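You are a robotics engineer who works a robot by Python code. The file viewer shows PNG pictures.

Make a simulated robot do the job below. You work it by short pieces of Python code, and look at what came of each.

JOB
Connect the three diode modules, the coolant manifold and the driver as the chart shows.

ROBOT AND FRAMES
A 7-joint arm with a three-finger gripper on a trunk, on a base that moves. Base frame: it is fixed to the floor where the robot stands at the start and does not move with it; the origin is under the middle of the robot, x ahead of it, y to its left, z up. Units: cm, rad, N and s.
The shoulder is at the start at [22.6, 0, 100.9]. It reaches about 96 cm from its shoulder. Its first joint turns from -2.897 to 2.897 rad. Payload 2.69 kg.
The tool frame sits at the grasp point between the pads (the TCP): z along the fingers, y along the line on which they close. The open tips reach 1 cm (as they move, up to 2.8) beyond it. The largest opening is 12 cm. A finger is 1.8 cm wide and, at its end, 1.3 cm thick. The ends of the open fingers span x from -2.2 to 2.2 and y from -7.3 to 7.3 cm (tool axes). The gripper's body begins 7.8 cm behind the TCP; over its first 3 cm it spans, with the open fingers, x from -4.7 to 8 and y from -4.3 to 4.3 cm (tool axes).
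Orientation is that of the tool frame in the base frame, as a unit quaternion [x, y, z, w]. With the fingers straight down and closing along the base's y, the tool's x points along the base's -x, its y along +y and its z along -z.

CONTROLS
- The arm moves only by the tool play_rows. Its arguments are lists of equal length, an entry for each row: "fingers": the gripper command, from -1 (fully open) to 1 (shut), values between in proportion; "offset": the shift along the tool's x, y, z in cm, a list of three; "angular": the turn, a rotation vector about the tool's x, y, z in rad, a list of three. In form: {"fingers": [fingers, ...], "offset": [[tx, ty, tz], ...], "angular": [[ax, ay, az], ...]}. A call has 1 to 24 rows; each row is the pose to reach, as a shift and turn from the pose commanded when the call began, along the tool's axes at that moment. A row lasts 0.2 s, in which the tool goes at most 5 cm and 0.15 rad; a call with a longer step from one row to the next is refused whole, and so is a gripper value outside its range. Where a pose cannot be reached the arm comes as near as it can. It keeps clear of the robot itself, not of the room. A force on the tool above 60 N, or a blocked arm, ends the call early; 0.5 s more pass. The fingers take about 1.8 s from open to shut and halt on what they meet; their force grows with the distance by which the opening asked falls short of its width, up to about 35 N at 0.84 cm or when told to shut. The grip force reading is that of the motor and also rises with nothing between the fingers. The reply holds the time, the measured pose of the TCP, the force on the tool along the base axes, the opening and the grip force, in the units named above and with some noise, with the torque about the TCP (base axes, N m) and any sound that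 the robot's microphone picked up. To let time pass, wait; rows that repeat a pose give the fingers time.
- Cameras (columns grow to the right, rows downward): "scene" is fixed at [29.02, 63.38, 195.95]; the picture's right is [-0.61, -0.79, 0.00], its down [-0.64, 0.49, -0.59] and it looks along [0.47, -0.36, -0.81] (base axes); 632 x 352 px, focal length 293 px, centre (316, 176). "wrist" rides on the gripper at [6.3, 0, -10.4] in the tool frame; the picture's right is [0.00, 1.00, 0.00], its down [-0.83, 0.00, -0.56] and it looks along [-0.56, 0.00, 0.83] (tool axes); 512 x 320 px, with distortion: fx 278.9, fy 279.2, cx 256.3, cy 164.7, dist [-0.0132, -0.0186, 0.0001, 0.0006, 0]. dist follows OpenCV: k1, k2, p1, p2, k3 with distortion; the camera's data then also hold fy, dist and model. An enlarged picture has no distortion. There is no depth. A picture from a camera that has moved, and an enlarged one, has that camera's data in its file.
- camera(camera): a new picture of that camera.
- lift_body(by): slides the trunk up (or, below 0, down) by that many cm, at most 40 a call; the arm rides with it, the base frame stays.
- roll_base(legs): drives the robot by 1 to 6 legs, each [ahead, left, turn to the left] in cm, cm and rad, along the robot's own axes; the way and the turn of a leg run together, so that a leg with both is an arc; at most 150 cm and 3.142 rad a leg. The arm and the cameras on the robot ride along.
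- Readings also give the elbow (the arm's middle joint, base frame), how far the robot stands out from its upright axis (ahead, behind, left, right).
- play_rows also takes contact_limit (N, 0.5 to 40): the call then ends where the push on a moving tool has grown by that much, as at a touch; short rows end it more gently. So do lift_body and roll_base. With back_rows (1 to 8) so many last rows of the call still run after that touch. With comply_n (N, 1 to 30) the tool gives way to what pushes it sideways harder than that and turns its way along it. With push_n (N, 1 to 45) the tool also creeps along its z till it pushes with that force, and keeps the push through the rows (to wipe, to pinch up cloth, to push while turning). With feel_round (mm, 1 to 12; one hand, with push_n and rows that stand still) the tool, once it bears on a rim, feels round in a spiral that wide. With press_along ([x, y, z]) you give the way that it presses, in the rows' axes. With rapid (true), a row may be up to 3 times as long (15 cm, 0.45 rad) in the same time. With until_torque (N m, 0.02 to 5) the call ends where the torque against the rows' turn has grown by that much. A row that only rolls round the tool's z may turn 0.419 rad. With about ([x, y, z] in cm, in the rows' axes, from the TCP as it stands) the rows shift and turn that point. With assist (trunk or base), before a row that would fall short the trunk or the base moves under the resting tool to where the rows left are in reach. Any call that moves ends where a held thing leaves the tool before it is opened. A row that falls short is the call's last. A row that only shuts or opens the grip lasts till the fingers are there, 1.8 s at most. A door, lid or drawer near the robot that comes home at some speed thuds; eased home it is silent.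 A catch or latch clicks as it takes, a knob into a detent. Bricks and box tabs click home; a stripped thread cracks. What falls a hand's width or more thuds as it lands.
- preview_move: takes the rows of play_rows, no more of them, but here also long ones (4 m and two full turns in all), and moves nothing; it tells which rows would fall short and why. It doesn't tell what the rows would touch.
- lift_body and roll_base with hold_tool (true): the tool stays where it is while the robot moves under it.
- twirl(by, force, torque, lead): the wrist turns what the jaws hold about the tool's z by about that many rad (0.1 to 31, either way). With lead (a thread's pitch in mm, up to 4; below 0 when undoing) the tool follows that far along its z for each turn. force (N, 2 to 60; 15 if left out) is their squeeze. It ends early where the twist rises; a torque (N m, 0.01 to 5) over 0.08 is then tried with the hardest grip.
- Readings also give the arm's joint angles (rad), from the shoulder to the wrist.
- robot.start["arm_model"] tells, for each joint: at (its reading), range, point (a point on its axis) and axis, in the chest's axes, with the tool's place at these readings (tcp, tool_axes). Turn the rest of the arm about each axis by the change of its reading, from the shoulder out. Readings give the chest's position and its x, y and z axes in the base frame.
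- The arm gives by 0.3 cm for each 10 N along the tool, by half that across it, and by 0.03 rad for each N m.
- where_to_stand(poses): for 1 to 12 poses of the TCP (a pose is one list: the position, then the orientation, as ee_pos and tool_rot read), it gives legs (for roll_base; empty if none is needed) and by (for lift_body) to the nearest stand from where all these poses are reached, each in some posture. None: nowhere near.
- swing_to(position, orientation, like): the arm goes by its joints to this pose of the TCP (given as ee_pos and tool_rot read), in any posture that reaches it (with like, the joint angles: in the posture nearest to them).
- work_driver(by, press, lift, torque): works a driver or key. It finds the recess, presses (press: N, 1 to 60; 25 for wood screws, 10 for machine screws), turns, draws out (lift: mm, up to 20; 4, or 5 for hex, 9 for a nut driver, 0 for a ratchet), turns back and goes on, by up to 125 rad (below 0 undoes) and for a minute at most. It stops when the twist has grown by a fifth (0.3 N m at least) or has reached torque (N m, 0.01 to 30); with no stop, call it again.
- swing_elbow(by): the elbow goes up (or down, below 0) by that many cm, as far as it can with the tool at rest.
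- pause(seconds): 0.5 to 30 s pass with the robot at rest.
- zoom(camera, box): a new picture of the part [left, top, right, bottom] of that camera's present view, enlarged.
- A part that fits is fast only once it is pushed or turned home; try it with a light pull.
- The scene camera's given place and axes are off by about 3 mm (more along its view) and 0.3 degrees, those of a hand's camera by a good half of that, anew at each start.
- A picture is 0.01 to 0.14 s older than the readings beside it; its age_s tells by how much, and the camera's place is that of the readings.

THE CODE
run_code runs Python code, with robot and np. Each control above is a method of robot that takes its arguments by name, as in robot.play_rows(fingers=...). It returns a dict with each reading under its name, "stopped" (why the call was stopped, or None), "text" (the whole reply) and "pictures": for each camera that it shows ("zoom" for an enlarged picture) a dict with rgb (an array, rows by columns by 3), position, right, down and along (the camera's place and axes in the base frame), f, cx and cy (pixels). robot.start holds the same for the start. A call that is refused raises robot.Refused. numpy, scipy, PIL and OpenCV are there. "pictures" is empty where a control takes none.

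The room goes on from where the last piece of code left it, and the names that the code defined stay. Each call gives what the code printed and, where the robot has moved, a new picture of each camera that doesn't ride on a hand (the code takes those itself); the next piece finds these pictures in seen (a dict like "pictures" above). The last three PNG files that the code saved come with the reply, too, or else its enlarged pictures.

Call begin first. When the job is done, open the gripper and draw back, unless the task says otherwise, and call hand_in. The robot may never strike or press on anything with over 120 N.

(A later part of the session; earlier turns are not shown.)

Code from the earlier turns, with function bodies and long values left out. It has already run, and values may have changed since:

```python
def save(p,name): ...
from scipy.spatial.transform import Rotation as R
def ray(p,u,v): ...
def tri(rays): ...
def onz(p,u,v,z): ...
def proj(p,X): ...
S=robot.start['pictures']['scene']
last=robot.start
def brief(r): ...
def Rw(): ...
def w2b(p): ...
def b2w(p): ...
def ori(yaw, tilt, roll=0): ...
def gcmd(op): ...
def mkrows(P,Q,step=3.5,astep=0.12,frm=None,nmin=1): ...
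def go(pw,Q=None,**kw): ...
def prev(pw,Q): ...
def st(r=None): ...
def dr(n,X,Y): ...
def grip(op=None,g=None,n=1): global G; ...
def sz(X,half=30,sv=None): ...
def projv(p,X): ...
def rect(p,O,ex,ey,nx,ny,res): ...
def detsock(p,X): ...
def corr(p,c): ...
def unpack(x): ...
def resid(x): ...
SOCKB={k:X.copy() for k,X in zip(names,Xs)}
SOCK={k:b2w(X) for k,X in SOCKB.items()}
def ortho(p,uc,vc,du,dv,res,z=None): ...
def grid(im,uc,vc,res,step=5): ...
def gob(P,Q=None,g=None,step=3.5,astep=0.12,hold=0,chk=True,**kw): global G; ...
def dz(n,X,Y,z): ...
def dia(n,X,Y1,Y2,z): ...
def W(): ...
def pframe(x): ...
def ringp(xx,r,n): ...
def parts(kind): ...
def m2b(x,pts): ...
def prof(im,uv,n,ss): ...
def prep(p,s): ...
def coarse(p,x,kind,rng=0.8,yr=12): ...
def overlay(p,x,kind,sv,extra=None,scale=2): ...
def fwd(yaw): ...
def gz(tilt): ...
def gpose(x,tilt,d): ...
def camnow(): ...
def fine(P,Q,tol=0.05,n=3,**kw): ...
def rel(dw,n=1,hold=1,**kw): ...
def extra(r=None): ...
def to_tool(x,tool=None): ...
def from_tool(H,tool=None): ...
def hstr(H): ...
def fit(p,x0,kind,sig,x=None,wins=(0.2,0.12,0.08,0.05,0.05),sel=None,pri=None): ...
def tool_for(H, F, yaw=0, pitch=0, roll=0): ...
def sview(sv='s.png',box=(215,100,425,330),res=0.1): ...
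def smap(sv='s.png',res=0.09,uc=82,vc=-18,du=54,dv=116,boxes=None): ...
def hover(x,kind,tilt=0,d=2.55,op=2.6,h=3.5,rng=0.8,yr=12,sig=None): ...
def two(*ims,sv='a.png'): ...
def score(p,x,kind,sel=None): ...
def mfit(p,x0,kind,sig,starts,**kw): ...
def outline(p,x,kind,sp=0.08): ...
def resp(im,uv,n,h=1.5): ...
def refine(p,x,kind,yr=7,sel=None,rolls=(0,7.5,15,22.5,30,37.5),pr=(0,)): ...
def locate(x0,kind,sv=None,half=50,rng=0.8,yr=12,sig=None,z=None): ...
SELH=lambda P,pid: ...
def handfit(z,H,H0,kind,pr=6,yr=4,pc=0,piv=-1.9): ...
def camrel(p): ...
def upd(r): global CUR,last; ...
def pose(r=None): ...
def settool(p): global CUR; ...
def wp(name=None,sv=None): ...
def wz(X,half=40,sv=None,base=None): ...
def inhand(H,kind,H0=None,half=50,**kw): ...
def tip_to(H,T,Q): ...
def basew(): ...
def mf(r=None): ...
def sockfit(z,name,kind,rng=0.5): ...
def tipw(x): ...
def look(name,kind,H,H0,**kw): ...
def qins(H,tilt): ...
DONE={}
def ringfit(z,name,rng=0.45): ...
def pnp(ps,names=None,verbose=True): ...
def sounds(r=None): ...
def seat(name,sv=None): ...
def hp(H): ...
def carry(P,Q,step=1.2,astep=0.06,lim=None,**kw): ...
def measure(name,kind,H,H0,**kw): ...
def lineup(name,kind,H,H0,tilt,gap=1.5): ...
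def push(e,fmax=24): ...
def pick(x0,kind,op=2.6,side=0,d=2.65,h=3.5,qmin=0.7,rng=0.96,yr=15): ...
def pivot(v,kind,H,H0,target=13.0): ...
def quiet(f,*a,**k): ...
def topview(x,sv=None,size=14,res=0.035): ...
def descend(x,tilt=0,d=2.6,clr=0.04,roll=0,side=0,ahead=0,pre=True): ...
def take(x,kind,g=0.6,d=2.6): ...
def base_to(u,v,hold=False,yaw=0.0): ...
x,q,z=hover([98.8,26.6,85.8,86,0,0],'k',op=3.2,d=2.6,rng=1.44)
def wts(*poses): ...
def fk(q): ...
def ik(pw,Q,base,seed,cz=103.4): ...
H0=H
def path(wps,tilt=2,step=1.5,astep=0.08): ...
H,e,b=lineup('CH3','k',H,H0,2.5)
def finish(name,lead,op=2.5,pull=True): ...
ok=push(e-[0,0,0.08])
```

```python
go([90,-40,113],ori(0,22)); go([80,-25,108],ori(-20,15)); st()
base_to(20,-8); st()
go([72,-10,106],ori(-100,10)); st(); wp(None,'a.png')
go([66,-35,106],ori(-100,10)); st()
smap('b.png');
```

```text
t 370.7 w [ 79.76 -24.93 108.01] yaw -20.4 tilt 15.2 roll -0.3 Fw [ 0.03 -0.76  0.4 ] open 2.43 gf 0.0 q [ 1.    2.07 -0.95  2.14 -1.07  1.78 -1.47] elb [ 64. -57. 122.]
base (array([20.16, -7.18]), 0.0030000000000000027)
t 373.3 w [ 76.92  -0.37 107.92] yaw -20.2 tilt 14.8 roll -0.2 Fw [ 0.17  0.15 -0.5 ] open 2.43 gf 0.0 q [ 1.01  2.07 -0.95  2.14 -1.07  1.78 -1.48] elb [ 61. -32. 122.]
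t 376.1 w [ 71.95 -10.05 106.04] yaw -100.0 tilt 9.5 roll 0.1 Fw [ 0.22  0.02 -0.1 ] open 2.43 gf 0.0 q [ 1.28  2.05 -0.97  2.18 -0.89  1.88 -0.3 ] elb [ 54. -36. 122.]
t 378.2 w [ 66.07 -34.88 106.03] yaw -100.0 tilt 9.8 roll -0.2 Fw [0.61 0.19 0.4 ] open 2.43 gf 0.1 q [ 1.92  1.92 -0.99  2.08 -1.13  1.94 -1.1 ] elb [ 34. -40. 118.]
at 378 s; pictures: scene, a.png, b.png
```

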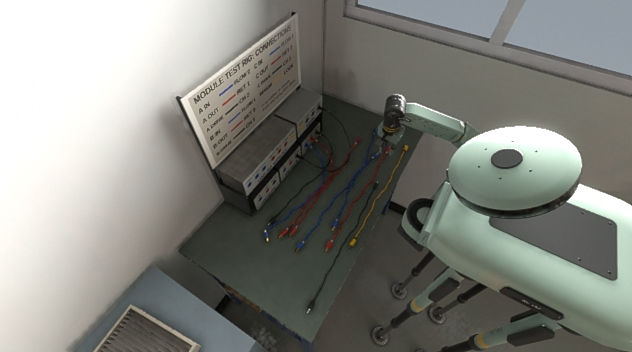

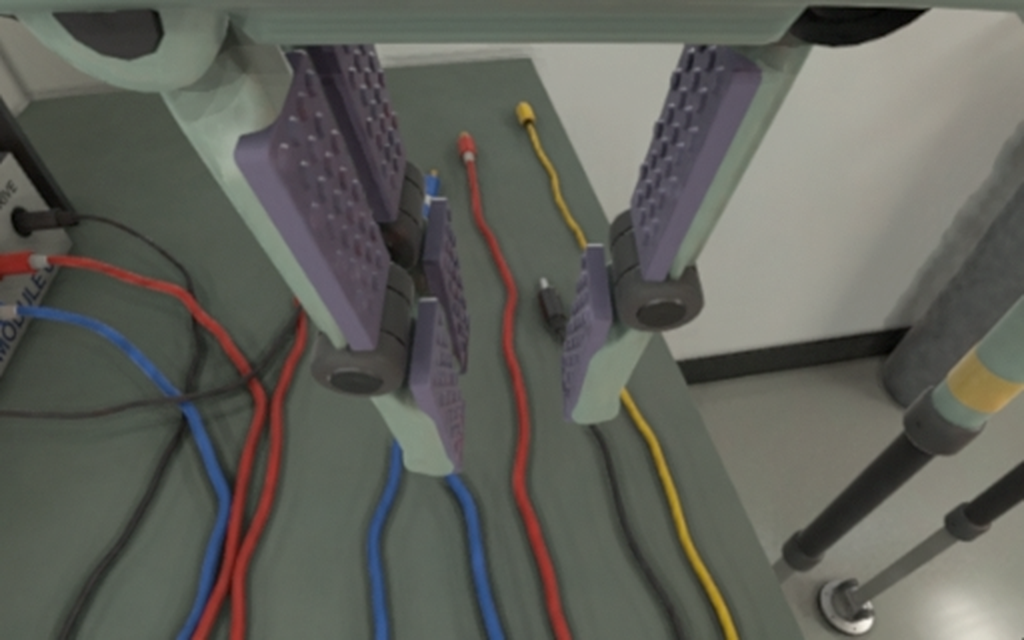

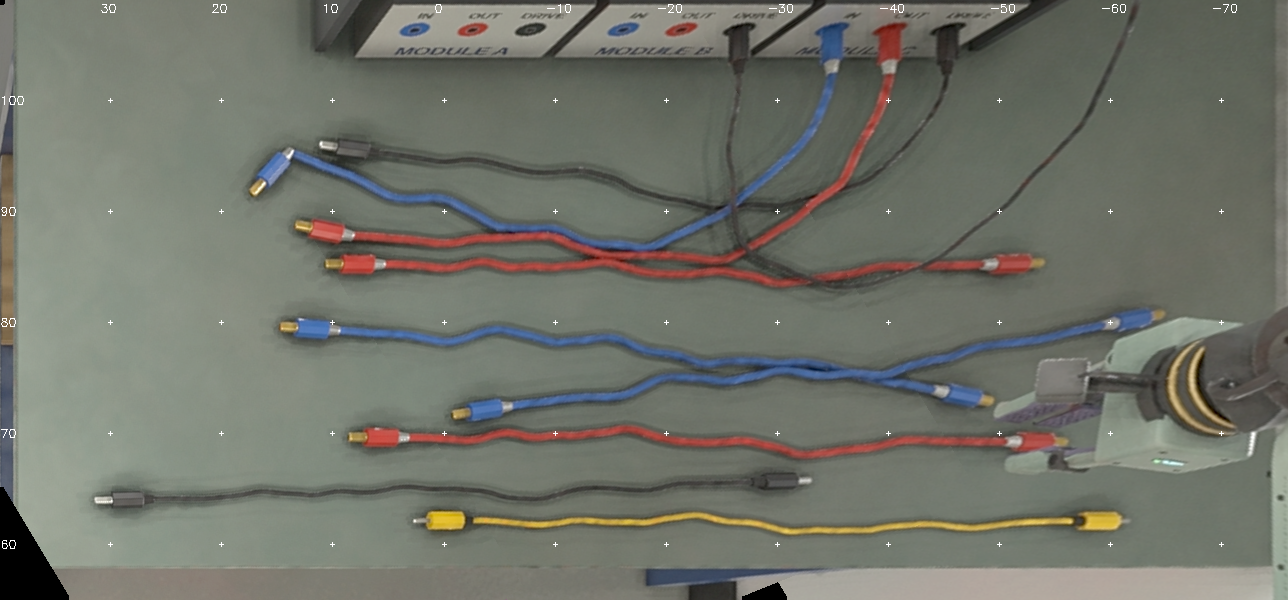

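```python
go([72,-10,112],ori(-90,25)); st()
base_to(14,-15); st()
def mirror(q): return [-q[0],q[1],-q[2],q[3],-q[4],q[5],-q[6]]
def swing(pw,Q,like):
    r=upd(robot.swing_to(position=list(map(float,w2b(pw))),orientation=list(map(float,Q.as_quat())),like=[float(a) for a in like])); extra(); st(); return r
q,e,el=ik([70,-12,112],ori(90,25),basew()[0],mirror(last['joint angles'])); print(q,e,el)
try: swing([70,-12,112],ori(90,25),q)
except robot.Refused as ex: print('refused',ex)
```

```text
t 379.2 w [ 67.78 -27.56 107.85] yaw -96.9 tilt 14.6 roll 0.5 Fw [-0.53 -0.54  0.  ] open 2.43 gf 0.0 q [ 1.75  1.96 -0.91  2.16 -1.07  2.01 -0.87] elb [ 40. -40. 119.]
clock: 379.2
ee_pos: [73.16, -1.18, 107.85]
tool_rot: [0.609, 0.783, -0.075, 0.103]
contact_force: [-0.3, -0.7, 0.0]
wrist_torque: [0.0, -0.02, -0.03]
opening: 2.43
gripper_force: 0.0
joint angles: [1.745, 1.955, -0.906, 2.162, -1.066, 2.007, -0.871]
elbow: [51.38, -23.2, 119.02]
out of reach, approached as far as the arm can: row 3 (row 3: the arm would meet the robot's body; short by 2.2 cm and 0.035 rad)
joints allow a turn about the tool's z of: [0.0, -2.094]
trunk travel left (down, up): [-60.9, 0.4]
robot x, y, heading: [21.38, 0.62, 0.373]
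stands out: [53.5, 30.6, 30.6, 40.4]
chest position: [33.11, 4.85, 103.28]
chest axes: [[0.9332, 0.3595, 0.0001], [-0.3595, 0.9332, 0.0003], [0.0, -0.0003, 1.0]]
Traceback (most recent call last):
  File "code67", line 1, in <module>
    go([72,-10,112],ori(-90,25)); st()
    ~~^^^^^^^^^^^^^^^^^^^^^^^^^^
  File "code5", line 33, in go
    def go(pw,Q=None,**kw): return gob(w2b(pw),Q,**kw)
                                   ~~~^^^^^^^^^^^^^^^^
  File "code16", line 16, in gob
    st(); print(r['text']); raise RuntimeError('move short by %.2f cm %.1f deg'%(e,ea))
                            ^^^^^^^^^^^^^^^^^^^^^^^^^^^^^^^^^^^^^^^^^^^^^^^^^^^^^^^^^^^
RuntimeError: move short by 18.53 cm 12.4 deg
at 379 s; pictures: scene
```

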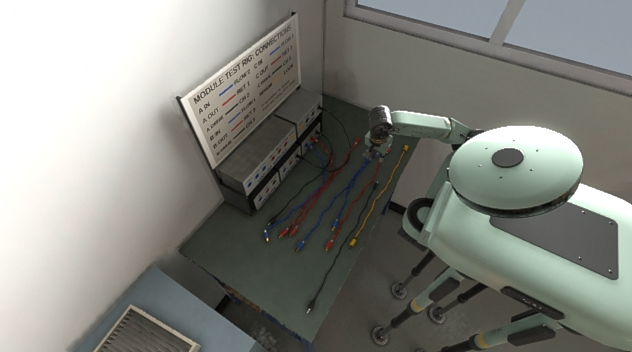

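```python
def mirror(q): return [-q[0],q[1],-q[2],q[3],-q[4],q[5],-q[6]]
def swing(pw,Q,like):
    r=upd(robot.swing_to(position=list(map(float,w2b(pw))),orientation=list(map(float,Q.as_quat())),like=[float(a) for a in like])); extra(); st(); return r
base_to(0,-10); st()
go([66,-10,108],ori(-120,10)); st()
q,e,el=ik([66,-10,108],ori(120,10),basew()[0],mirror(last['joint angles'])); print(q,e,el)
try: swing([66,-10,108],ori(120,10),q)
except robot.Refused as ex: print('refused',ex)
```

```text
base (array([  0.04, -10.29]), -0.008000000000000007)
t 381.1 w [ 47.93 -30.25 107.78] yaw -97.1 tilt 14.6 roll 0.3 Fw [ 0.26 -0.42 -0.6 ] open 2.43 gf 0.0 q [ 1.75  1.95 -0.91  2.16 -1.06  2.01 -0.87] elb [ 20. -43. 119.]
t 381.4 w [ 47.89 -30.26 107.78] yaw -97.1 tilt 14.6 roll 0.3 Fw [-1.   -0.36 -0.3 ] open 2.43 gf 0.0 q [ 1.75  1.95 -0.91  2.16 -1.06  2.01 -0.87] elb [ 20. -43. 119.]
clock: 381.4
ee_pos: [55.59, -10.89, 107.78]
tool_rot: [0.61, 0.782, -0.076, 0.102]
contact_force: [-0.8, -0.7, -0.3]
wrist_torque: [-0.02, -0.01, 0.02]
opening: 2.43
gripper_force: 0.0
joint angles: [1.747, 1.953, -0.906, 2.161, -1.065, 2.007, -0.873]
elbow: [33.76, -32.92, 118.68]
out of reach, approached as far as the arm can: row 1 (row 1: the arm would meet the robot's body; short by 3.4 cm and 0.052 rad)
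joints allow a turn about the tool's z of: [0.0, -2.094]
trunk travel left (down, up): [-61.0, 0.3]
robot x, y, heading: [3.73, -9.6, 0.362]
stands out: [53.5, 30.6, 30.6, 40.4]
chest position: [15.52, -4.87, 103.35]
chest axes: [[0.9334, 0.3587, 0.0001], [-0.3587, 0.9334, 0.0], [-0.0001, 0.0, 1.0]]
Traceback (most recent call last):
  File "code68", line 5, in <module>
    go([66,-10,108],ori(-120,10)); st()
    ~~^^^^^^^^^^^^^^^^^^^^^^^^^^^
  File "code5", line 33, in go
    def go(pw,Q=None,**kw): return gob(w2b(pw),Q,**kw)
                                   ~~~^^^^^^^^^^^^^^^^
  File "code16", line 16, in gob
    st(); print(r['text']); raise RuntimeError('move short by %.2f cm %.1f deg'%(e,ea))
                            ^^^^^^^^^^^^^^^^^^^^^^^^^^^^^^^^^^^^^^^^^^^^^^^^^^^^^^^^^^^
RuntimeError: move short by 27.17 cm 23.4 deg
at 381 s; pictures: scene
```

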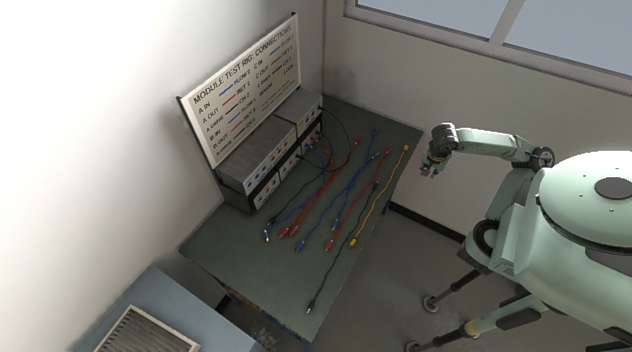

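```python
print(prev([58,-20,101],ori(-70,10)))
go([58,-20,101],ori(-70,10)); st()
go([68,-10,103],ori(-90,0)); st()
q,e,el=ik([68,-10,103],ori(90,0),basew()[0],mirror(last['joint angles'])); print(q,e,el)
try: swing([68,-10,103],ori(90,0),q)
except robot.Refused as ex: print('refused',ex)
```

```text
every row is in reach
t 382.9 w [ 57.82 -20.11 101.15] yaw -70.2 tilt 9.9 roll -0.1 Fw [-0.59 -0.41 -0.2 ] open 2.43 gf 0.1 q [ 1.36  1.9  -1.11  2.15 -1.19  1.83 -1.03] elb [ 33. -42. 116.]
t 384.4 w [ 68.22  -9.79 103.  ] yaw -90.0 tilt 0.1 roll -0.2 Fw [-0.53 -0.54 -0.5 ] open 2.43 gf 0.1 q [ 0.97  1.99 -1.29  1.77 -1.1   1.75 -0.68] elb [ 44. -35. 119.]
[-0.99  1.98  1.28  1.77  1.1   1.75  0.69] 2.8433137236065474e-06 [ 43.21  15.14 118.69]
refused it found no way there; nothing moved
at 384 s; pictures: scene
```

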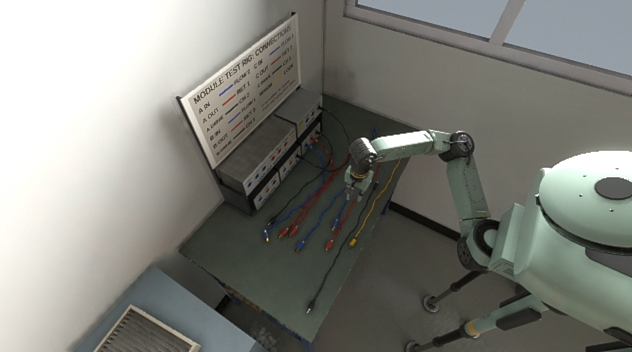

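```python
def fkw(q):
    p,M,pts=fk(q); ch=b2w(last['chest position']); Rc=Rw().T@np.array(last['chest axes']).T
    return ch+Rc@p,R.from_matrix(Rw()@Rc@M),[ch+Rc@a for a in pts]
def flip_path(n=6):
    q0=np.array(last['joint angles']); q1=np.array(mirror(q0)); out=[]
    for t in np.linspace(0,1,n+1)[1:]:
        q=q0*(1-t)+q1*t; s=np.sin(np.pi*t)
        q[1]-=0.45*s; q[3]-=0.5*s; q[5]-=0.35*s; out.append(q)
    return out
for q in flip_path():
    p,Q,pts=fkw(q); print(q,'tcp',p.round(0),'elb',pts[3].round(0),'wr',pts[5].round(0))
```

```text
[ 0.65  1.76 -0.86  1.52 -0.73  1.57 -0.45] tcp [ 64.  10. 122.] elb [ 52. -29. 112.] wr [ 69.  -8. 136.]
[ 0.32  1.6  -0.43  1.33 -0.37  1.44 -0.23] tcp [ 56.   7. 142.] elb [ 57. -20. 108.] wr [ 72. -10. 139.]
[0.   1.54 0.   1.27 0.   1.4  0.  ] tcp [ 53. -10. 150.] elb [ 59. -10. 106.] wr [ 74. -10. 139.]
[-0.32  1.6   0.43  1.33  0.37  1.44  0.23] tcp [ 56. -27. 142.] elb [ 57.  -0. 108.] wr [ 72. -10. 139.]
[-0.65  1.76  0.86  1.52  0.73  1.57  0.45] tcp [ 64. -30. 122.] elb [ 52.   9. 112.] wr [ 69. -12. 136.]
[-0.97  1.99  1.29  1.77  1.1   1.75  0.68] tcp [ 68. -11. 103.] elb [ 44.  15. 119.] wr [ 68. -11. 127.]
at 384 s; pictures: none, as the robot has not moved
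```

```python
def flip_path(n=6):
    q0=np.array(last['joint angles']); q1=np.array(mirror(q0)); out=[]
    for t in np.linspace(0,1,n+1)[1:]:
        q=q0*(1-t)+q1*t; s=np.sin(np.pi*t)
        q[1]-=0.5*s; q[3]-=0.45*s; q[5]-=0.9*s; out.append(q)
    return out
def flip():
    for q in flip_path():
        p,Q,pts=fkw(q)
        r=upd(robot.swing_to(position=list(map(float,w2b(p))),orientation=list(map(float,Q.as_quat())),like=[float(a) for a in q]))
        print(W().round(0),np.array(r['joint angles']).round(1),r['stopped'])
        if r['stopped']: raise RuntimeError('swing')
    st()
flip()
```

```text
[ 66.  13. 126.] [ 0.7  1.8 -0.9  1.5 -0.6  1.3 -0.5] None
[ 62.   7. 150.] [ 0.7  1.9 -1.   1.4  0.6  1.  -0.8] None
[ 63. -10. 157.] [-0.6  1.8  1.   1.3 -1.3  1.3  0.6] None
[ 62. -28. 150.] [-0.3  1.5  0.4  1.4  0.4  1.   0.2] None
[ 66. -34. 127.] [-0.8  1.9  1.   1.5  0.5  1.2  0.6] None
[ 68. -11. 104.] [-1.   2.   1.3  1.8  1.1  1.8  0.7] None
t 398.6 w [ 68.05 -10.9  103.76] yaw 89.8 tilt 0.0 roll 0.2 Fw [-0.29  0.65  0.5 ] open 2.43 gf 0.1 q [-0.97  1.99  1.28  1.76  1.1   1.75  0.68] elb [ 44.  15. 120.]
at 399 s; pictures: scene
```

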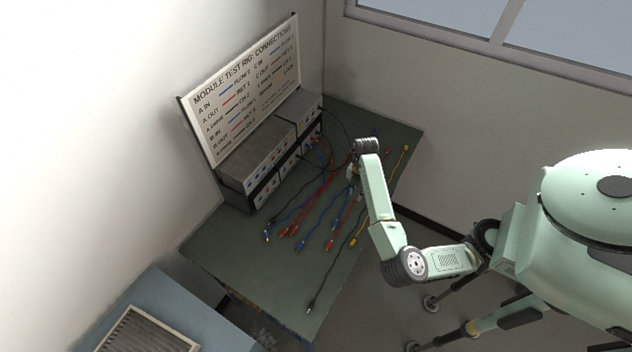

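```python
go([68,12,102],ori(90,0))
base_to(22,-20); st()
x,q,z=hover([96,10.3,85.8,86,0,0],'k',op=3.2,d=2.6,rng=1.44); st(); a=overlay(z,x,'k',None,scale=1)
go(gpose(x,0,2.6)+[0,0,7],ori(x[3],0),g=gcmd(8),hold=4)
two(a,topview(x))
```

```text
base (array([ 22.05, -19.66]), -0.0040000000000000036)
t 403.1 w [ 90.41   2.52 102.1 ] yaw 89.8 tilt 0.0 roll 0.2 Fw [ 0.56 -0.22 -0.1 ] open 2.43 gf 0.0 q [-1.3   1.86  1.28  1.6   1.26  1.84  1.19] elb [ 57.  12. 115.]
plug [95.69  9.96 85.8  82.85  0.4  20.94] q 0.85 s 5.99
t 405.4 w [95.84  7.74 91.67] yaw 85.8 tilt 0.3 roll -0.0 Fw [-0.19  0.61  0.5 ] open 3.16 gf 0.0 q [-1.23  1.76  1.5   1.44  1.4   1.67  1.42] elb [ 60.  12. 111.]
at 407 s; pictures: scene, a.png
```

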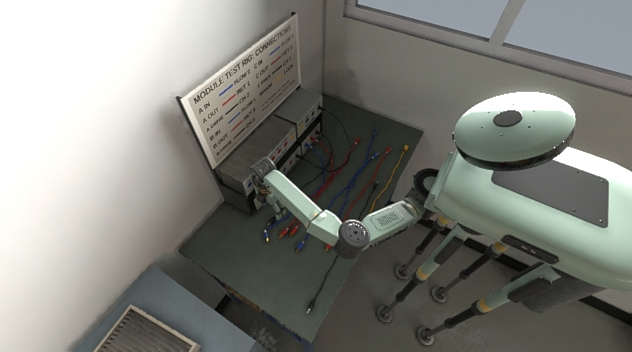

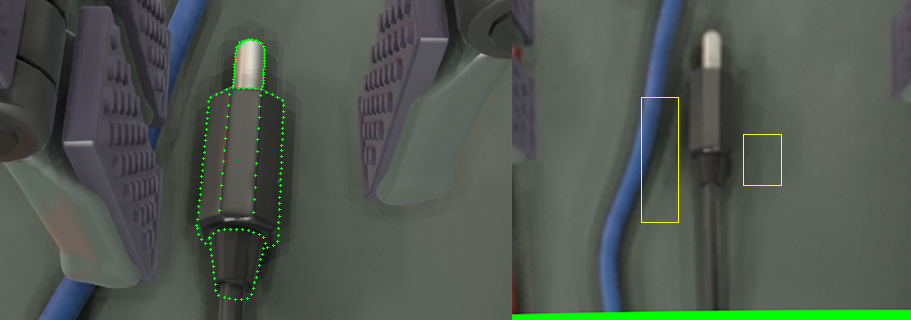

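```python
grip(2.3,n=5)
descend(x,tilt=2,side=-0.1,ahead=-3.3)
H,x,z=take(x,'k'); H0=H; a=overlay(z,x,'k',None,scale=1)
rel([0,0,2.5],n=3)
path([(94,0,96,60),(94,-12,102,35)])
H,x,z=inhand(H,'k',H0); two(a,overlay(z,x,'k',None,scale=1))
sz(w2b([92,-20,95]),45,'b.png');
```

```text
t 417.0 w [95.41  7.48 87.87] yaw 82.8 tilt 2.0 roll -0.0 Fw [ 0.07  0.19 -0.8 ] open 2.33 gf 0.0 q [-1.25  1.73  1.54  1.51  1.45  1.61  1.43] elb [ 59.  13. 110.]
before F_tool [-2.6  -0.04  2.18] pitch 3.0 yaw 0.2 tip [-4.1  -0.03  2.25] q 0.77
t 418.6 w [95.42  7.48 87.86] yaw 82.8 tilt 2.0 roll -0.0 Fw [-0.49  0.4  -0.3 ] open 1.47 gf 25.4 q [-1.25  1.73  1.54  1.51  1.45  1.61  1.43] elb [ 59.  13. 110.]
hand F_tool [-2.65 -0.08  2.2 ] pitch 3.7 yaw -0.3 tip [-4.14 -0.09  2.29] q 0.85 s 6.38 shift [-0.03  0.    1.    0.    0.  ]
  at [94. -0. 96.] yaw 60 F [-0.4 -0.3  0. ] q [-1.2  1.8  1.4  1.6  1.3  1.7  1.6] elb [ 60.  12. 113.] []
  at [ 94. -12. 102.] yaw 35 F [-0.   0.2 -0.1] q [-1.1  1.9  1.3  1.7  1.2  1.8  1.8] elb [ 65.   8. 116.] []
hand F_tool [-2.64 -0.08  2.2 ] pitch 3.9 yaw -0.3 tip [-4.14 -0.09  2.31] q 0.82 s 6.61 shift [0. 0. 0. 0. 0.]
at 423 s; pictures: scene, a.png, b.png
```

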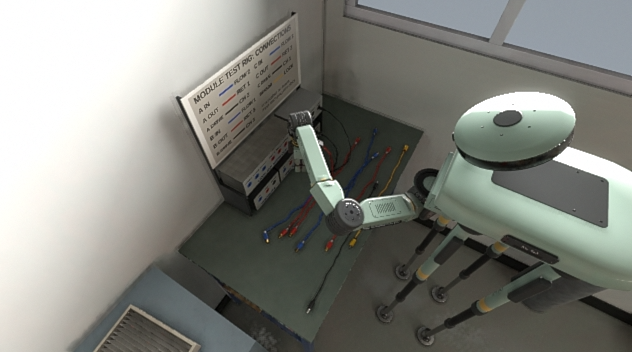

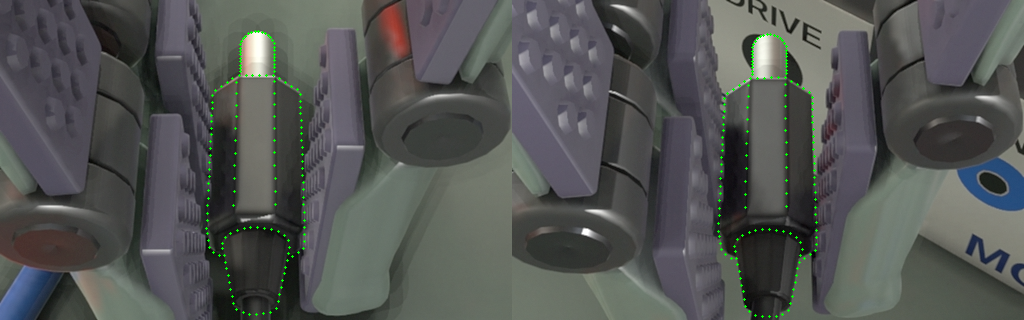

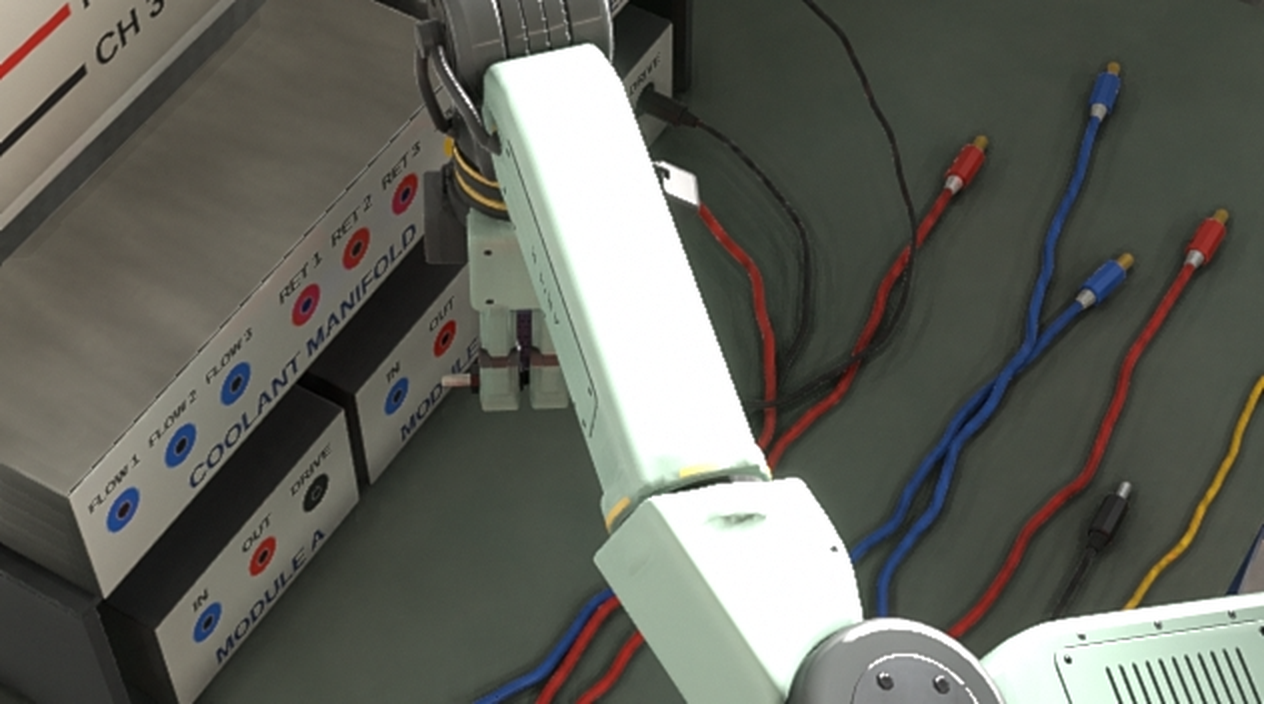

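```python
path([(95,-24,106,15),(96,-32,106.6,2)])
H,e,b=lineup('CH1','k',H,H0,3); two(b)
```

```text
at [ 95. -24. 106.] yaw 15 F [-0.3 -0.3 -0.4] q [-0.8  2.   1.3  1.6  1.2  1.8  2. ] elb [ 71.   1. 118.] []
  at [ 96. -32. 107.] yaw 2 F [-0.2  0.2 -0.8] q [-0.6  2.   1.3  1.5  1.2  1.8  2.1] elb [ 75.  -4. 118.] []
hand F_tool [-2.64 -0.08  2.22] pitch 4.4 yaw -0.4 tip [-4.14 -0.09  2.33] q 0.70 s 5.57 shift [0. 0. 0. 0. 0.]
pnp ['SENSOR', 'CH1', 'BIN', 'BOUT', 'CH1'] cam shift [0.06 0.13 0.1 ] sd [0.01 0.01 0.01] rms 0.42
  sock d [-0.   -0.03 -0.04] sq 12.0 err [-1.7   0.08  0.  ] yaw -0.0 pitch 1.4
hand F_tool [-2.63 -0.08  2.18] pitch 3.2 yaw -0.7 tip [-4.12 -0.09  2.27] q 0.81 s 6.30 shift [ 0.  0. -1.  0.  0.]
pnp ['SENSOR', 'CH1', 'BIN', 'BOUT', 'CH1'] cam shift [0.13 0.   0.13] sd [0.01 0.01 0.01] rms 0.42
  sock d [-0.   -0.06  0.01] sq 11.5 err [-0.75  0.05 -0.  ] yaw -0.4 pitch 0.2
t 429.4 w [ 99.05 -33.09 106.35] yaw 0.4 tilt 2.9 roll 0.0 Fw [0.47 1.21 0.  ] open 1.47 gf 25.3 q [-0.5   1.96  1.33  1.36  1.27  1.84  2.18] elb [ 76.  -7. 118.]
at 429 s; pictures: scene, a.png
```

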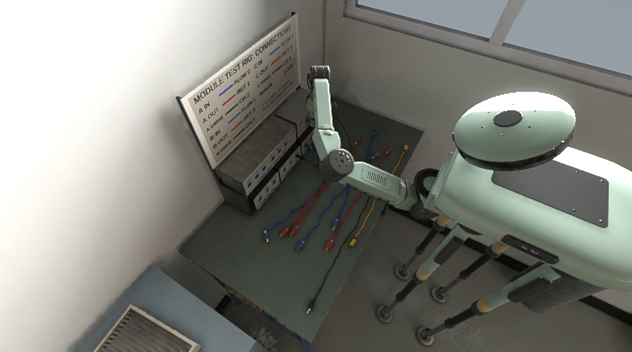

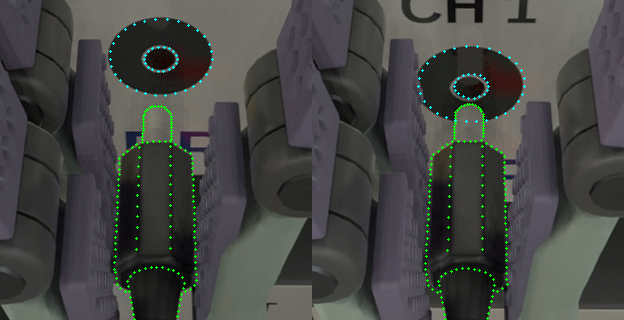

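```python
ok=push(e-[0,0.03,0.08])
if ok:
    a=finish('CH1','K2'); two(a); st()
    go([92,-25,112],ori(0,20)); go([80,20,104],ori(70,5)); st(); smap('b.png')
else: wz(SOCKB['CH1'],50,'a.png')
```

```text
depth 0.24 [-1.07  1.74  0.41] []
  depth 0.40 [-4.46  1.29  1.34] []
  depth 0.55 [-2.58  2.06 -0.23] []
  depth 0.79 [-6.8   2.34  1.19] []
  depth 0.99 [-11.15   3.35   1.05] []
  depth 1.19 [-8.88  1.7   0.59] ['heard: snap']
  home [100.98 -33.08 106.66] [-10.31   1.97   0.37] []
  pull [-0.02 -0.   -0.05] [2.02 1.4  2.71] []
seat CH1 gap 0.10 [-0.09 -0.45 19.79] q 0.88
t 444.2 w [ 98.45 -33.16 109.93] yaw -0.4 tilt 11.9 roll -0.1 Fw [-0.18 -0.47  0.4 ] open 2.52 gf 0.0 q [-0.57  2.01  1.26  1.47  1.32  1.78  2.15] elb [ 74.  -6. 120.]
t 448.9 w [ 79.9   19.97 104.33] yaw 70.0 tilt 5.2 roll -0.1 Fw [ 0.14  0.91 -1.  ] open 2.52 gf 0.1 q [-1.67  1.9   1.28  1.55  1.32  1.82  1.96] elb [ 45.  14. 116.]
at 449 s; pictures: scene, a.png, b.png
```

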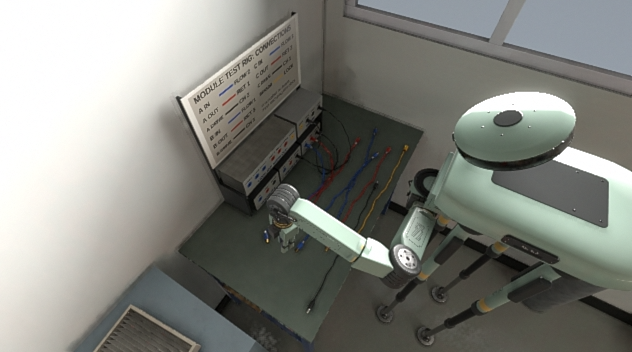

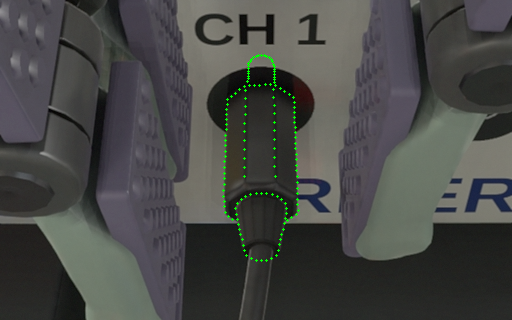

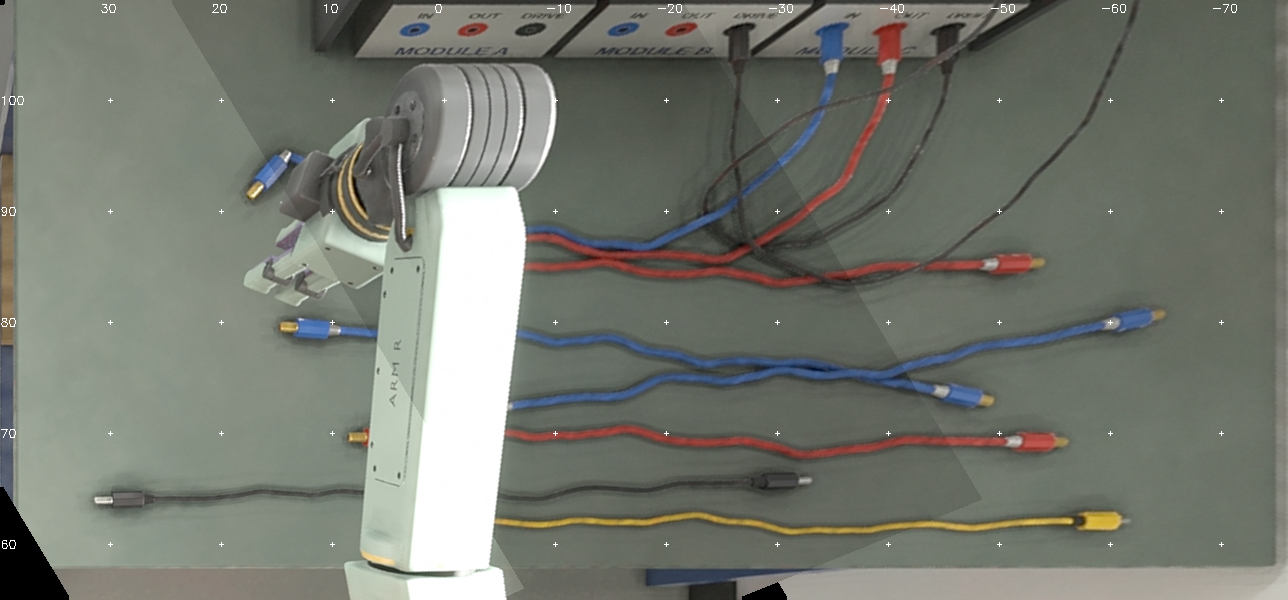

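```python
def survey(x0,kind,rng=1.44,yr=15):
    x0=np.array(x0,float)
    go(gpose(x0,0,2.6)+[0,0,6.5],ori(x0[3],0),g=gcmd(8),hold=3)
    x,q,z=locate(x0,kind,rng=rng,yr=yr,half=45); a=overlay(z,x,kind,None,scale=1)
    return x,q,np.hstack([a,topview(x)])
x,q,a=survey([85.1,9.5,85.8,90,0,0],'h'); two(a); st()
```

```text
plug [85.24  9.85 85.8  89.88  0.32  1.12] q 0.93 s 6.79
t 450.5 w [85.2   6.83 94.02] yaw 89.8 tilt 0.3 roll -0.2 Fw [0.04 0.09 0.2 ] open 8.02 gf 0.0 q [-1.53  1.83  1.42  1.81  1.29  1.66  1.26] elb [ 50.  15. 114.]
at 451 s; pictures: scene, a.png
```

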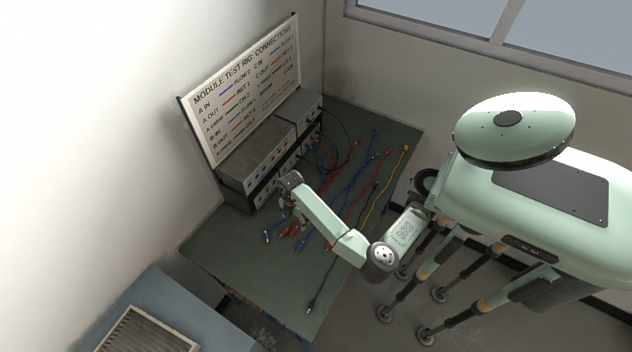

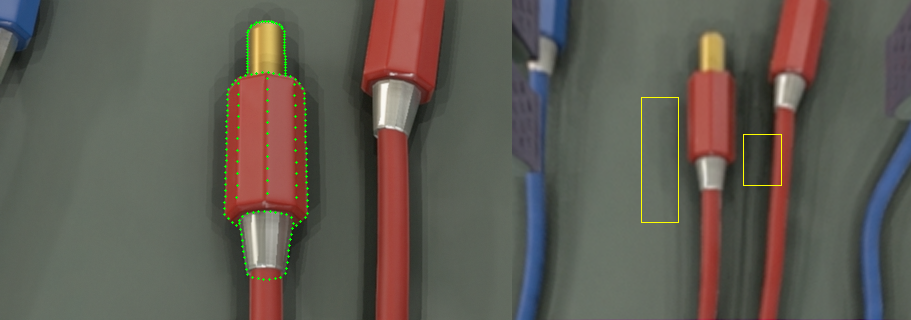

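```python
def descend(x,tilt=0,d=2.6,clr=0.04,roll=0,side=0,ahead=0,pre=True):
    P=gpose(x,tilt,d); Q=ori(x[3],tilt,roll); s=side*fwd(x[3]+90)+ahead*fwd(x[3])
    if pre:
        go(P+s+[0,0,1.9],Q,step=0.8,astep=0.08,hold=2); wp()
    go(P+s+[0,0,0.35],Q,step=0.3,contact_limit=4); wp()
    go(P+s+[0,0,clr+(0.08 if side or ahead else 0)],Q,step=0.2,hold=2,chk=False)
    if side and ahead: wp(); go(P+ahead*fwd(x[3])+[0,0,clr+0.08],Q,step=0.2,hold=1,chk=False)
    if side or ahead: wp(); go(P+[0,0,clr],Q,step=0.2,hold=2,chk=False)
    st(); return P
def grab(x,kind,op=2.4,tilt=0,side=0,ahead=0):
    grip(op,n=5)
    descend(x,tilt=tilt,side=side,ahead=ahead)
    H,x,z=take(x,kind); a=overlay(z,x,kind,None,scale=1)
    assert 1.35<last['opening']<1.75
    rel([0,0,2.5],n=3)
    return H,a
H,a=grab(x,'h',side=0.7,ahead=-2.4); H0=H
path([(82,-4,94,65),(86,-14,97,25)],tilt=5)
H,x,z=inhand(H,'h',H0); two(a,overlay(z,x,'h',None,scale=1))
sz(w2b([85,-30,90]),50,'b.png');
```

```text
t 460.9 w [85.26  7.07 87.82] yaw 90.1 tilt 0.3 roll -0.1 Fw [ 0.35 -1.31  1.9 ] open 2.46 gf 0.0 q [-1.53  1.75  1.51  1.85  1.38  1.58  1.24] elb [ 50.  15. 111.]
before F_tool [-2.51  0.01  2.05] pitch 1.4 yaw -0.3 tip [-4.01  0.01  2.08] q 0.97
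t 462.5 w [85.23  7.28 87.74] yaw 90.1 tilt 0.2 roll 0.1 Fw [-0.01  0.54  0.3 ] open 1.61 gf 26.2 q [-1.53  1.75  1.52  1.85  1.38  1.58  1.24] elb [ 50.  15. 110.]
hand F_tool [-2.47 -0.07  2.04] pitch 1.3 yaw -0.4 tip [-3.97 -0.08  2.08] q 0.98 s 6.72 shift [0.03 0.   0.   0.   0.  ]
  at [82. -4. 94.] yaw 65 F [-0.5  0.2  0.2] q [-1.5  1.9  1.3  2.1  1.3  1.6  1.3] elb [ 51.  14. 115.] []
  at [ 86. -14.  97.] yaw 25 F [-0.2  0.5  0.5] q [-1.2  1.8  1.3  2.1  1.3  1.7  1.8] elb [ 60.  11. 115.] []
hand F_tool [-2.47 -0.06  2.06] pitch 1.8 yaw -0.1 tip [-3.97 -0.06  2.11] q 0.95 s 6.62 shift [0. 0. 1. 0. 0.]
at 468 s; pictures: scene, a.png, b.png
```

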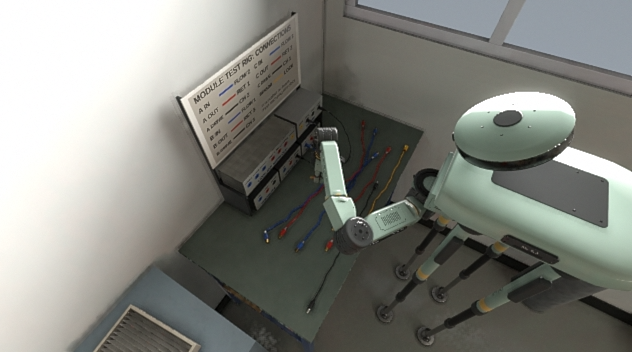

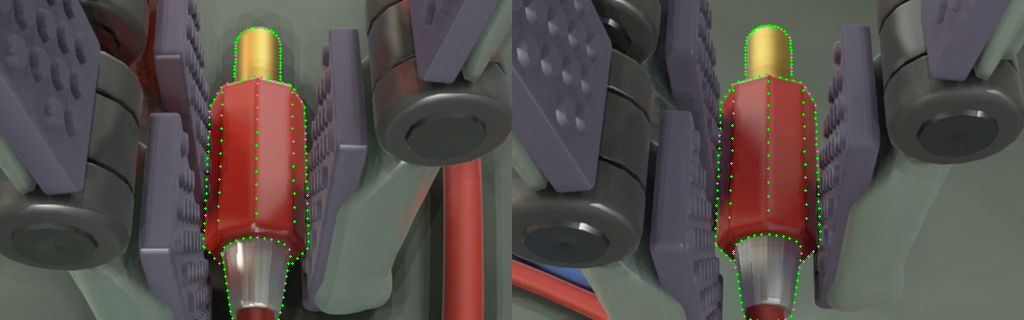

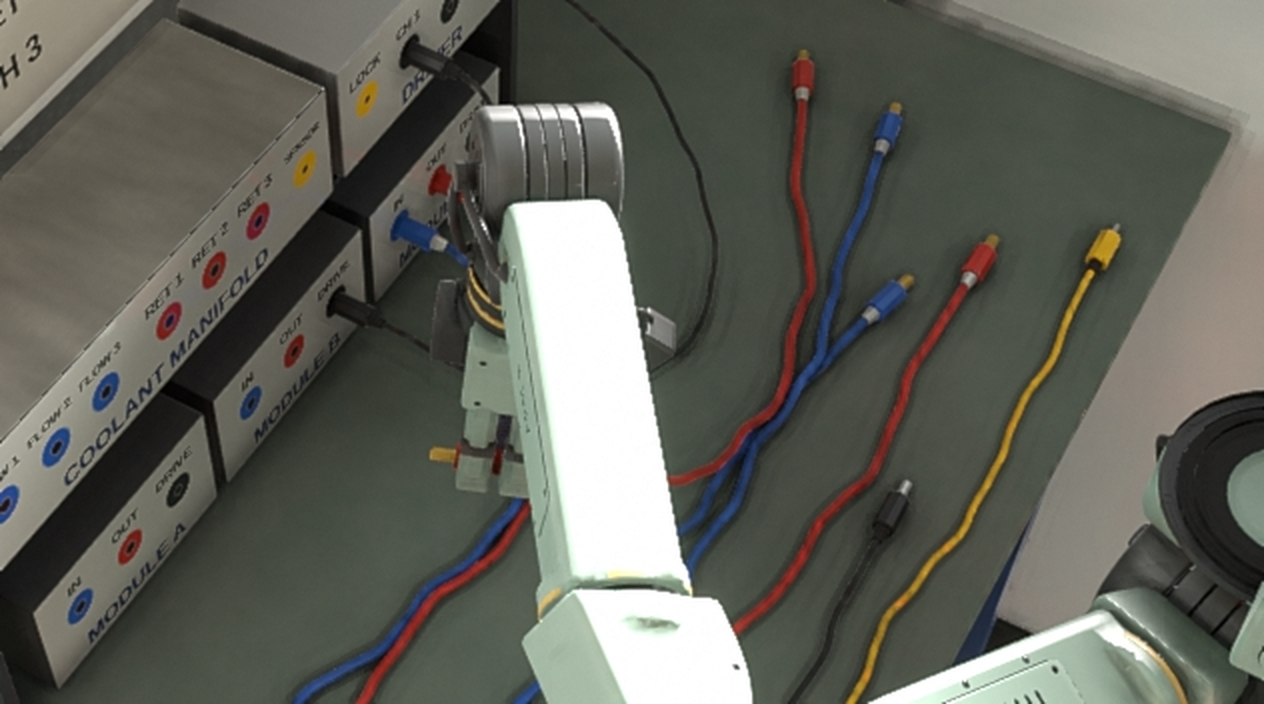

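```python
path([(94,-17,98.5,3)],tilt=13)
H,a=pivot(-17.5,'h',H,H0,target=14)
H,e,b=lineup('BOUT','h',H,H0,float(np.clip(hp(H)-0.7,12.5,15))); two(a,b)
def margin(H):
    t=np.degrees(np.arctan2(-(Rw().T@pose()[1].as_matrix())[2,0],-(Rw().T@pose()[1].as_matrix())[2,2])); c,s=np.cos(np.radians(t)),np.sin(np.radians(t))
    f=-H[0][0]*c+H[0][2]*s; print('margins: finger %.2f box %.2f'%(f-2.2*c-2.75*s,f-4.7*c+8.8*s))
margin(H)
```

```text
at [ 94. -17.  99.] yaw 3 F [ 1.1 -0.1 -0.3] q [-1.1  1.8  1.3  1.9  1.4  1.6  2.2] elb [ 65.   9. 114.] []
hand F_tool [-2.47 -0.07  2.04] pitch 1.2 yaw -0.3 tip [-3.97 -0.08  2.07] q 0.92 s 6.58 shift [0. 0. 0. 0. 0.]
   F [-0.3   0.06 -0.36] tip [105.15 -17.28  98.74] p 2.4
   F [-0.53 -0.02 -3.23] tip [105.23 -17.52  98.8 ] p 2.6
   F [-1.43  0.32 -3.79] tip [105.23 -17.45  98.81] p 9.8
   F [-1.64 -0.25 -3.19] tip [105.16 -17.58  98.72] p 16.8
hand F_tool [-2.41 -0.12  2.43] pitch 12.9 yaw -1.7 tip [-3.87 -0.16  2.76] q 0.97 s 6.59 shift [ 0.06  0.   -4.    0.    0.  ]
hand F_tool [-2.39 -0.11  2.45] pitch 13.6 yaw -1.6 tip [-3.85 -0.16  2.8 ] q 0.89 s 6.64 shift [0. 0. 1. 0. 0.]
pnp ['ADRV', 'BOUT', 'BOUT'] cam shift [0.03 0.03 0.06] sd [0.01 0.01 0.01] rms 0.25
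  sock d [ 0.   -0.04  0.  ] sq 12.0 err [-1.77  0.08 -0.07] yaw 0.1 pitch 1.4
hand F_tool [-2.43 -0.12  2.43] pitch 13.2 yaw -1.7 tip [-3.89 -0.16  2.78] q 0.92 s 6.72 shift [-0.03  0.    0.    0.    0.  ]
pnp ['ADRV', 'BOUT', 'BOUT'] cam shift [-0.03  0.07 -0.01] sd [0.01 0.01 0.01] rms 0.31
  sock d [0.   0.03 0.04] sq 11.2 err [-0.71 -0.    0.01] yaw 0.1 pitch 0.9
t 482.3 w [ 98.97 -18.02  91.79] yaw 1.8 tilt 12.2 roll -0.0 Fw [-0.12  0.8   0.4 ] open 1.61 gf 26.6 q [-0.96  1.75  1.43  1.8   1.53  1.53  2.24] elb [ 69.   7. 111.]
margins: finger 0.15 box 0.16
at 482 s; pictures: scene, a.png
```

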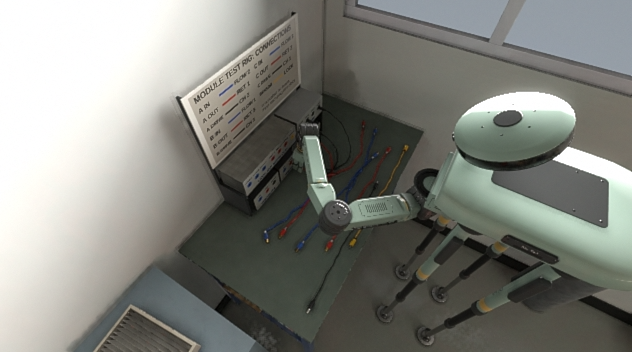

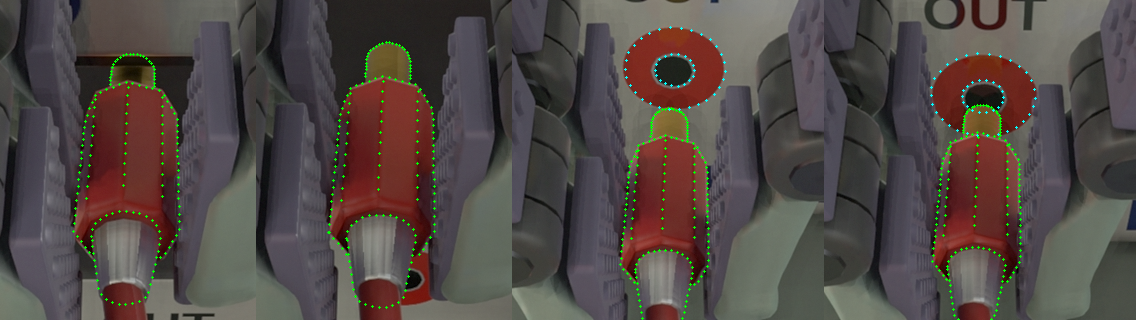

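```python
ok=push(e-[0,0,0.1])
if ok:
    a=finish('BOUT','R2',op=2.4)
    go([92,-10,101],ori(15,10)); go([80,10,98],ori(80,0))
    x,q,b=survey([79.6,14.0,85.8,87,0,0],'h'); two(a,b)
else: wz(SOCKB['BOUT'],50,'a.png')
```

```text
depth 0.05 [-1.33 -0.22 -1.29] []
  depth 0.24 [-2.85 -0.56 -1.52] []
  depth 0.55 [-4.17  0.3  -0.75] []
  depth 0.62 [-5.72  0.4  -1.96] []
  depth 0.87 [-11.12   0.06  -0.54] []
  depth 0.94 [-16.01   0.91  -0.32] []
  depth 1.42 [-12.14   0.39  -0.87] ['heard: snap']
  home [101.19 -18.08  91.96] [-15.45   0.98  -2.69] []
  pull [-0.03  0.   -0.05] [ 2.36 -1.1  -3.1 ] []
seat BOUT gap -0.01 [-0.08  0.46 -2.59] q 0.96
plug [79.4  13.75 85.8  86.32  0.86  1.78] q 0.91 s 6.54
at 505 s; pictures: scene, a.png
```

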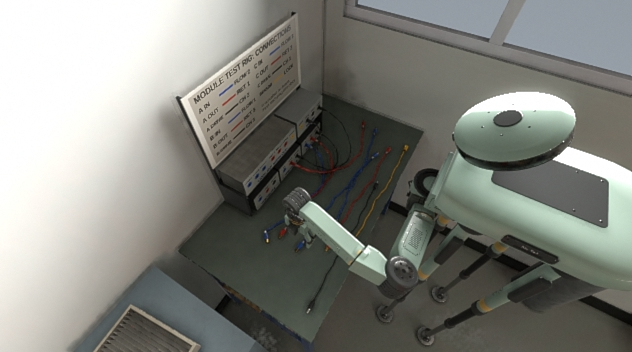

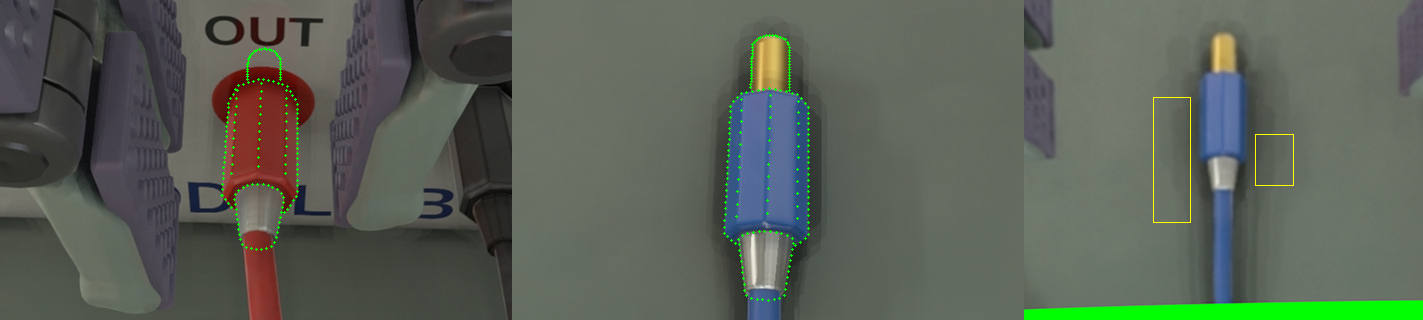

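```python
H,a=grab(x,'h',op=2.6); H0=H
path([(85,3,94,55),(93,-10,98.5,10)],tilt=8)
H,a=pivot(-12.5,'h',H,H0,target=13.5)
H,e,b=lineup('BIN','h',H,H0,float(np.clip(hp(H)-0.7,12.3,15))); two(a,b); margin(H)
```

```text
t 511.7 w [79.35 11.08 87.86] yaw 86.5 tilt 0.1 roll -0.1 Fw [-1.29  2.21  1.9 ] open 2.56 gf 0.0 q [-1.71  1.71  1.47  1.93  1.41  1.62  1.4 ] elb [ 44.  16. 109.]
before F_tool [-2.6  -0.05  2.06] pitch 1.2 yaw -0.2 tip [-4.1  -0.05  2.09] q 0.93
t 513.3 w [79.35 11.03 87.81] yaw 86.2 tilt -0.3 roll -0.1 Fw [-0.5  -0.45  2.  ] open 1.59 gf 32.0 q [-1.72  1.7   1.47  1.93  1.41  1.61  1.41] elb [ 43.  16. 109.]
hand F_tool [-2.73 -0.07  2.05] pitch 0.9 yaw -0.3 tip [-4.23 -0.08  2.07] q 0.95 s 6.47 shift [-0.12  0.    0.    0.    0.  ]
  at [85.  3. 94.] yaw 55 F [-0.6 -0.3  0.2] q [-1.5  1.8  1.4  2.   1.4  1.6  1.7] elb [ 51.  15. 113.] []
  at [ 93. -10.  98.] yaw 10 F [0.6 0.1 0.5] q [-1.2  1.8  1.3  1.8  1.4  1.7  2.2] elb [ 62.  11. 114.] []
hand F_tool [-2.74 -0.07  2.05] pitch 0.9 yaw -0.3 tip [-4.24 -0.08  2.07] q 0.96 s 6.45 shift [0. 0. 0. 0. 0.]
   F [ 0.17  0.01 -0.17] tip [104.9  -12.6   98.63] p 0.9
   F [ 0.12 -0.32 -2.04] tip [105.   -12.63  98.74] p 3.1
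   F [-1.57 -0.01 -4.42] tip [104.9  -12.52  98.98] p 5.4
   F [-1.13 -0.15 -3.92] tip [104.97 -12.55  98.87] p 12.1
   F [-1.39  0.34 -4.9 ] tip [104.97 -12.61  98.91] p 16.3
hand F_tool [-2.59 -0.11  2.54] pitch 15.8 yaw -1.5 tip [-4.03 -0.15  2.95] q 0.96 s 6.46 shift [ 0.  0. -1.  0.  0.]
hand F_tool [-2.59 -0.12  2.54] pitch 15.9 yaw -1.6 tip [-4.03 -0.16  2.95] q 0.94 s 6.62 shift [0. 0. 0. 0. 0.]
pnp ['AOUT', 'BIN', 'BIN'] cam shift [ 0.07 -0.02  0.13] sd [0.01 0.01 0.01] rms 0.25
  sock d [ 0.   -0.01  0.03] sq 11.5 err [-1.62 -0.1  -0.06] yaw -0.3 pitch 1.1
hand F_tool [-2.59 -0.12  2.54] pitch 15.9 yaw -1.5 tip [-4.04 -0.16  2.95] q 0.93 s 6.80 shift [0. 0. 0. 0. 0.]
pnp ['AOUT', 'BIN', 'BIN'] cam shift [ 0.09 -0.06 -0.05] sd [0.01 0.01 0.01] rms 0.30
  sock d [0.   0.   0.04] sq 10.4 err [-0.7   0.06  0.03] yaw -0.3 pitch 1.1
t 532.3 w [ 98.76 -13.04  91.83] yaw 1.3 tilt 14.7 roll -0.1 Fw [-0.17  0.39 -0.1 ] open 1.59 gf 32.0 q [-1.08  1.72  1.41  1.84  1.57  1.5   2.34] elb [ 65.  10. 110.]
margins: finger 0.33 box 0.87
at 532 s; pictures: scene, a.png
```

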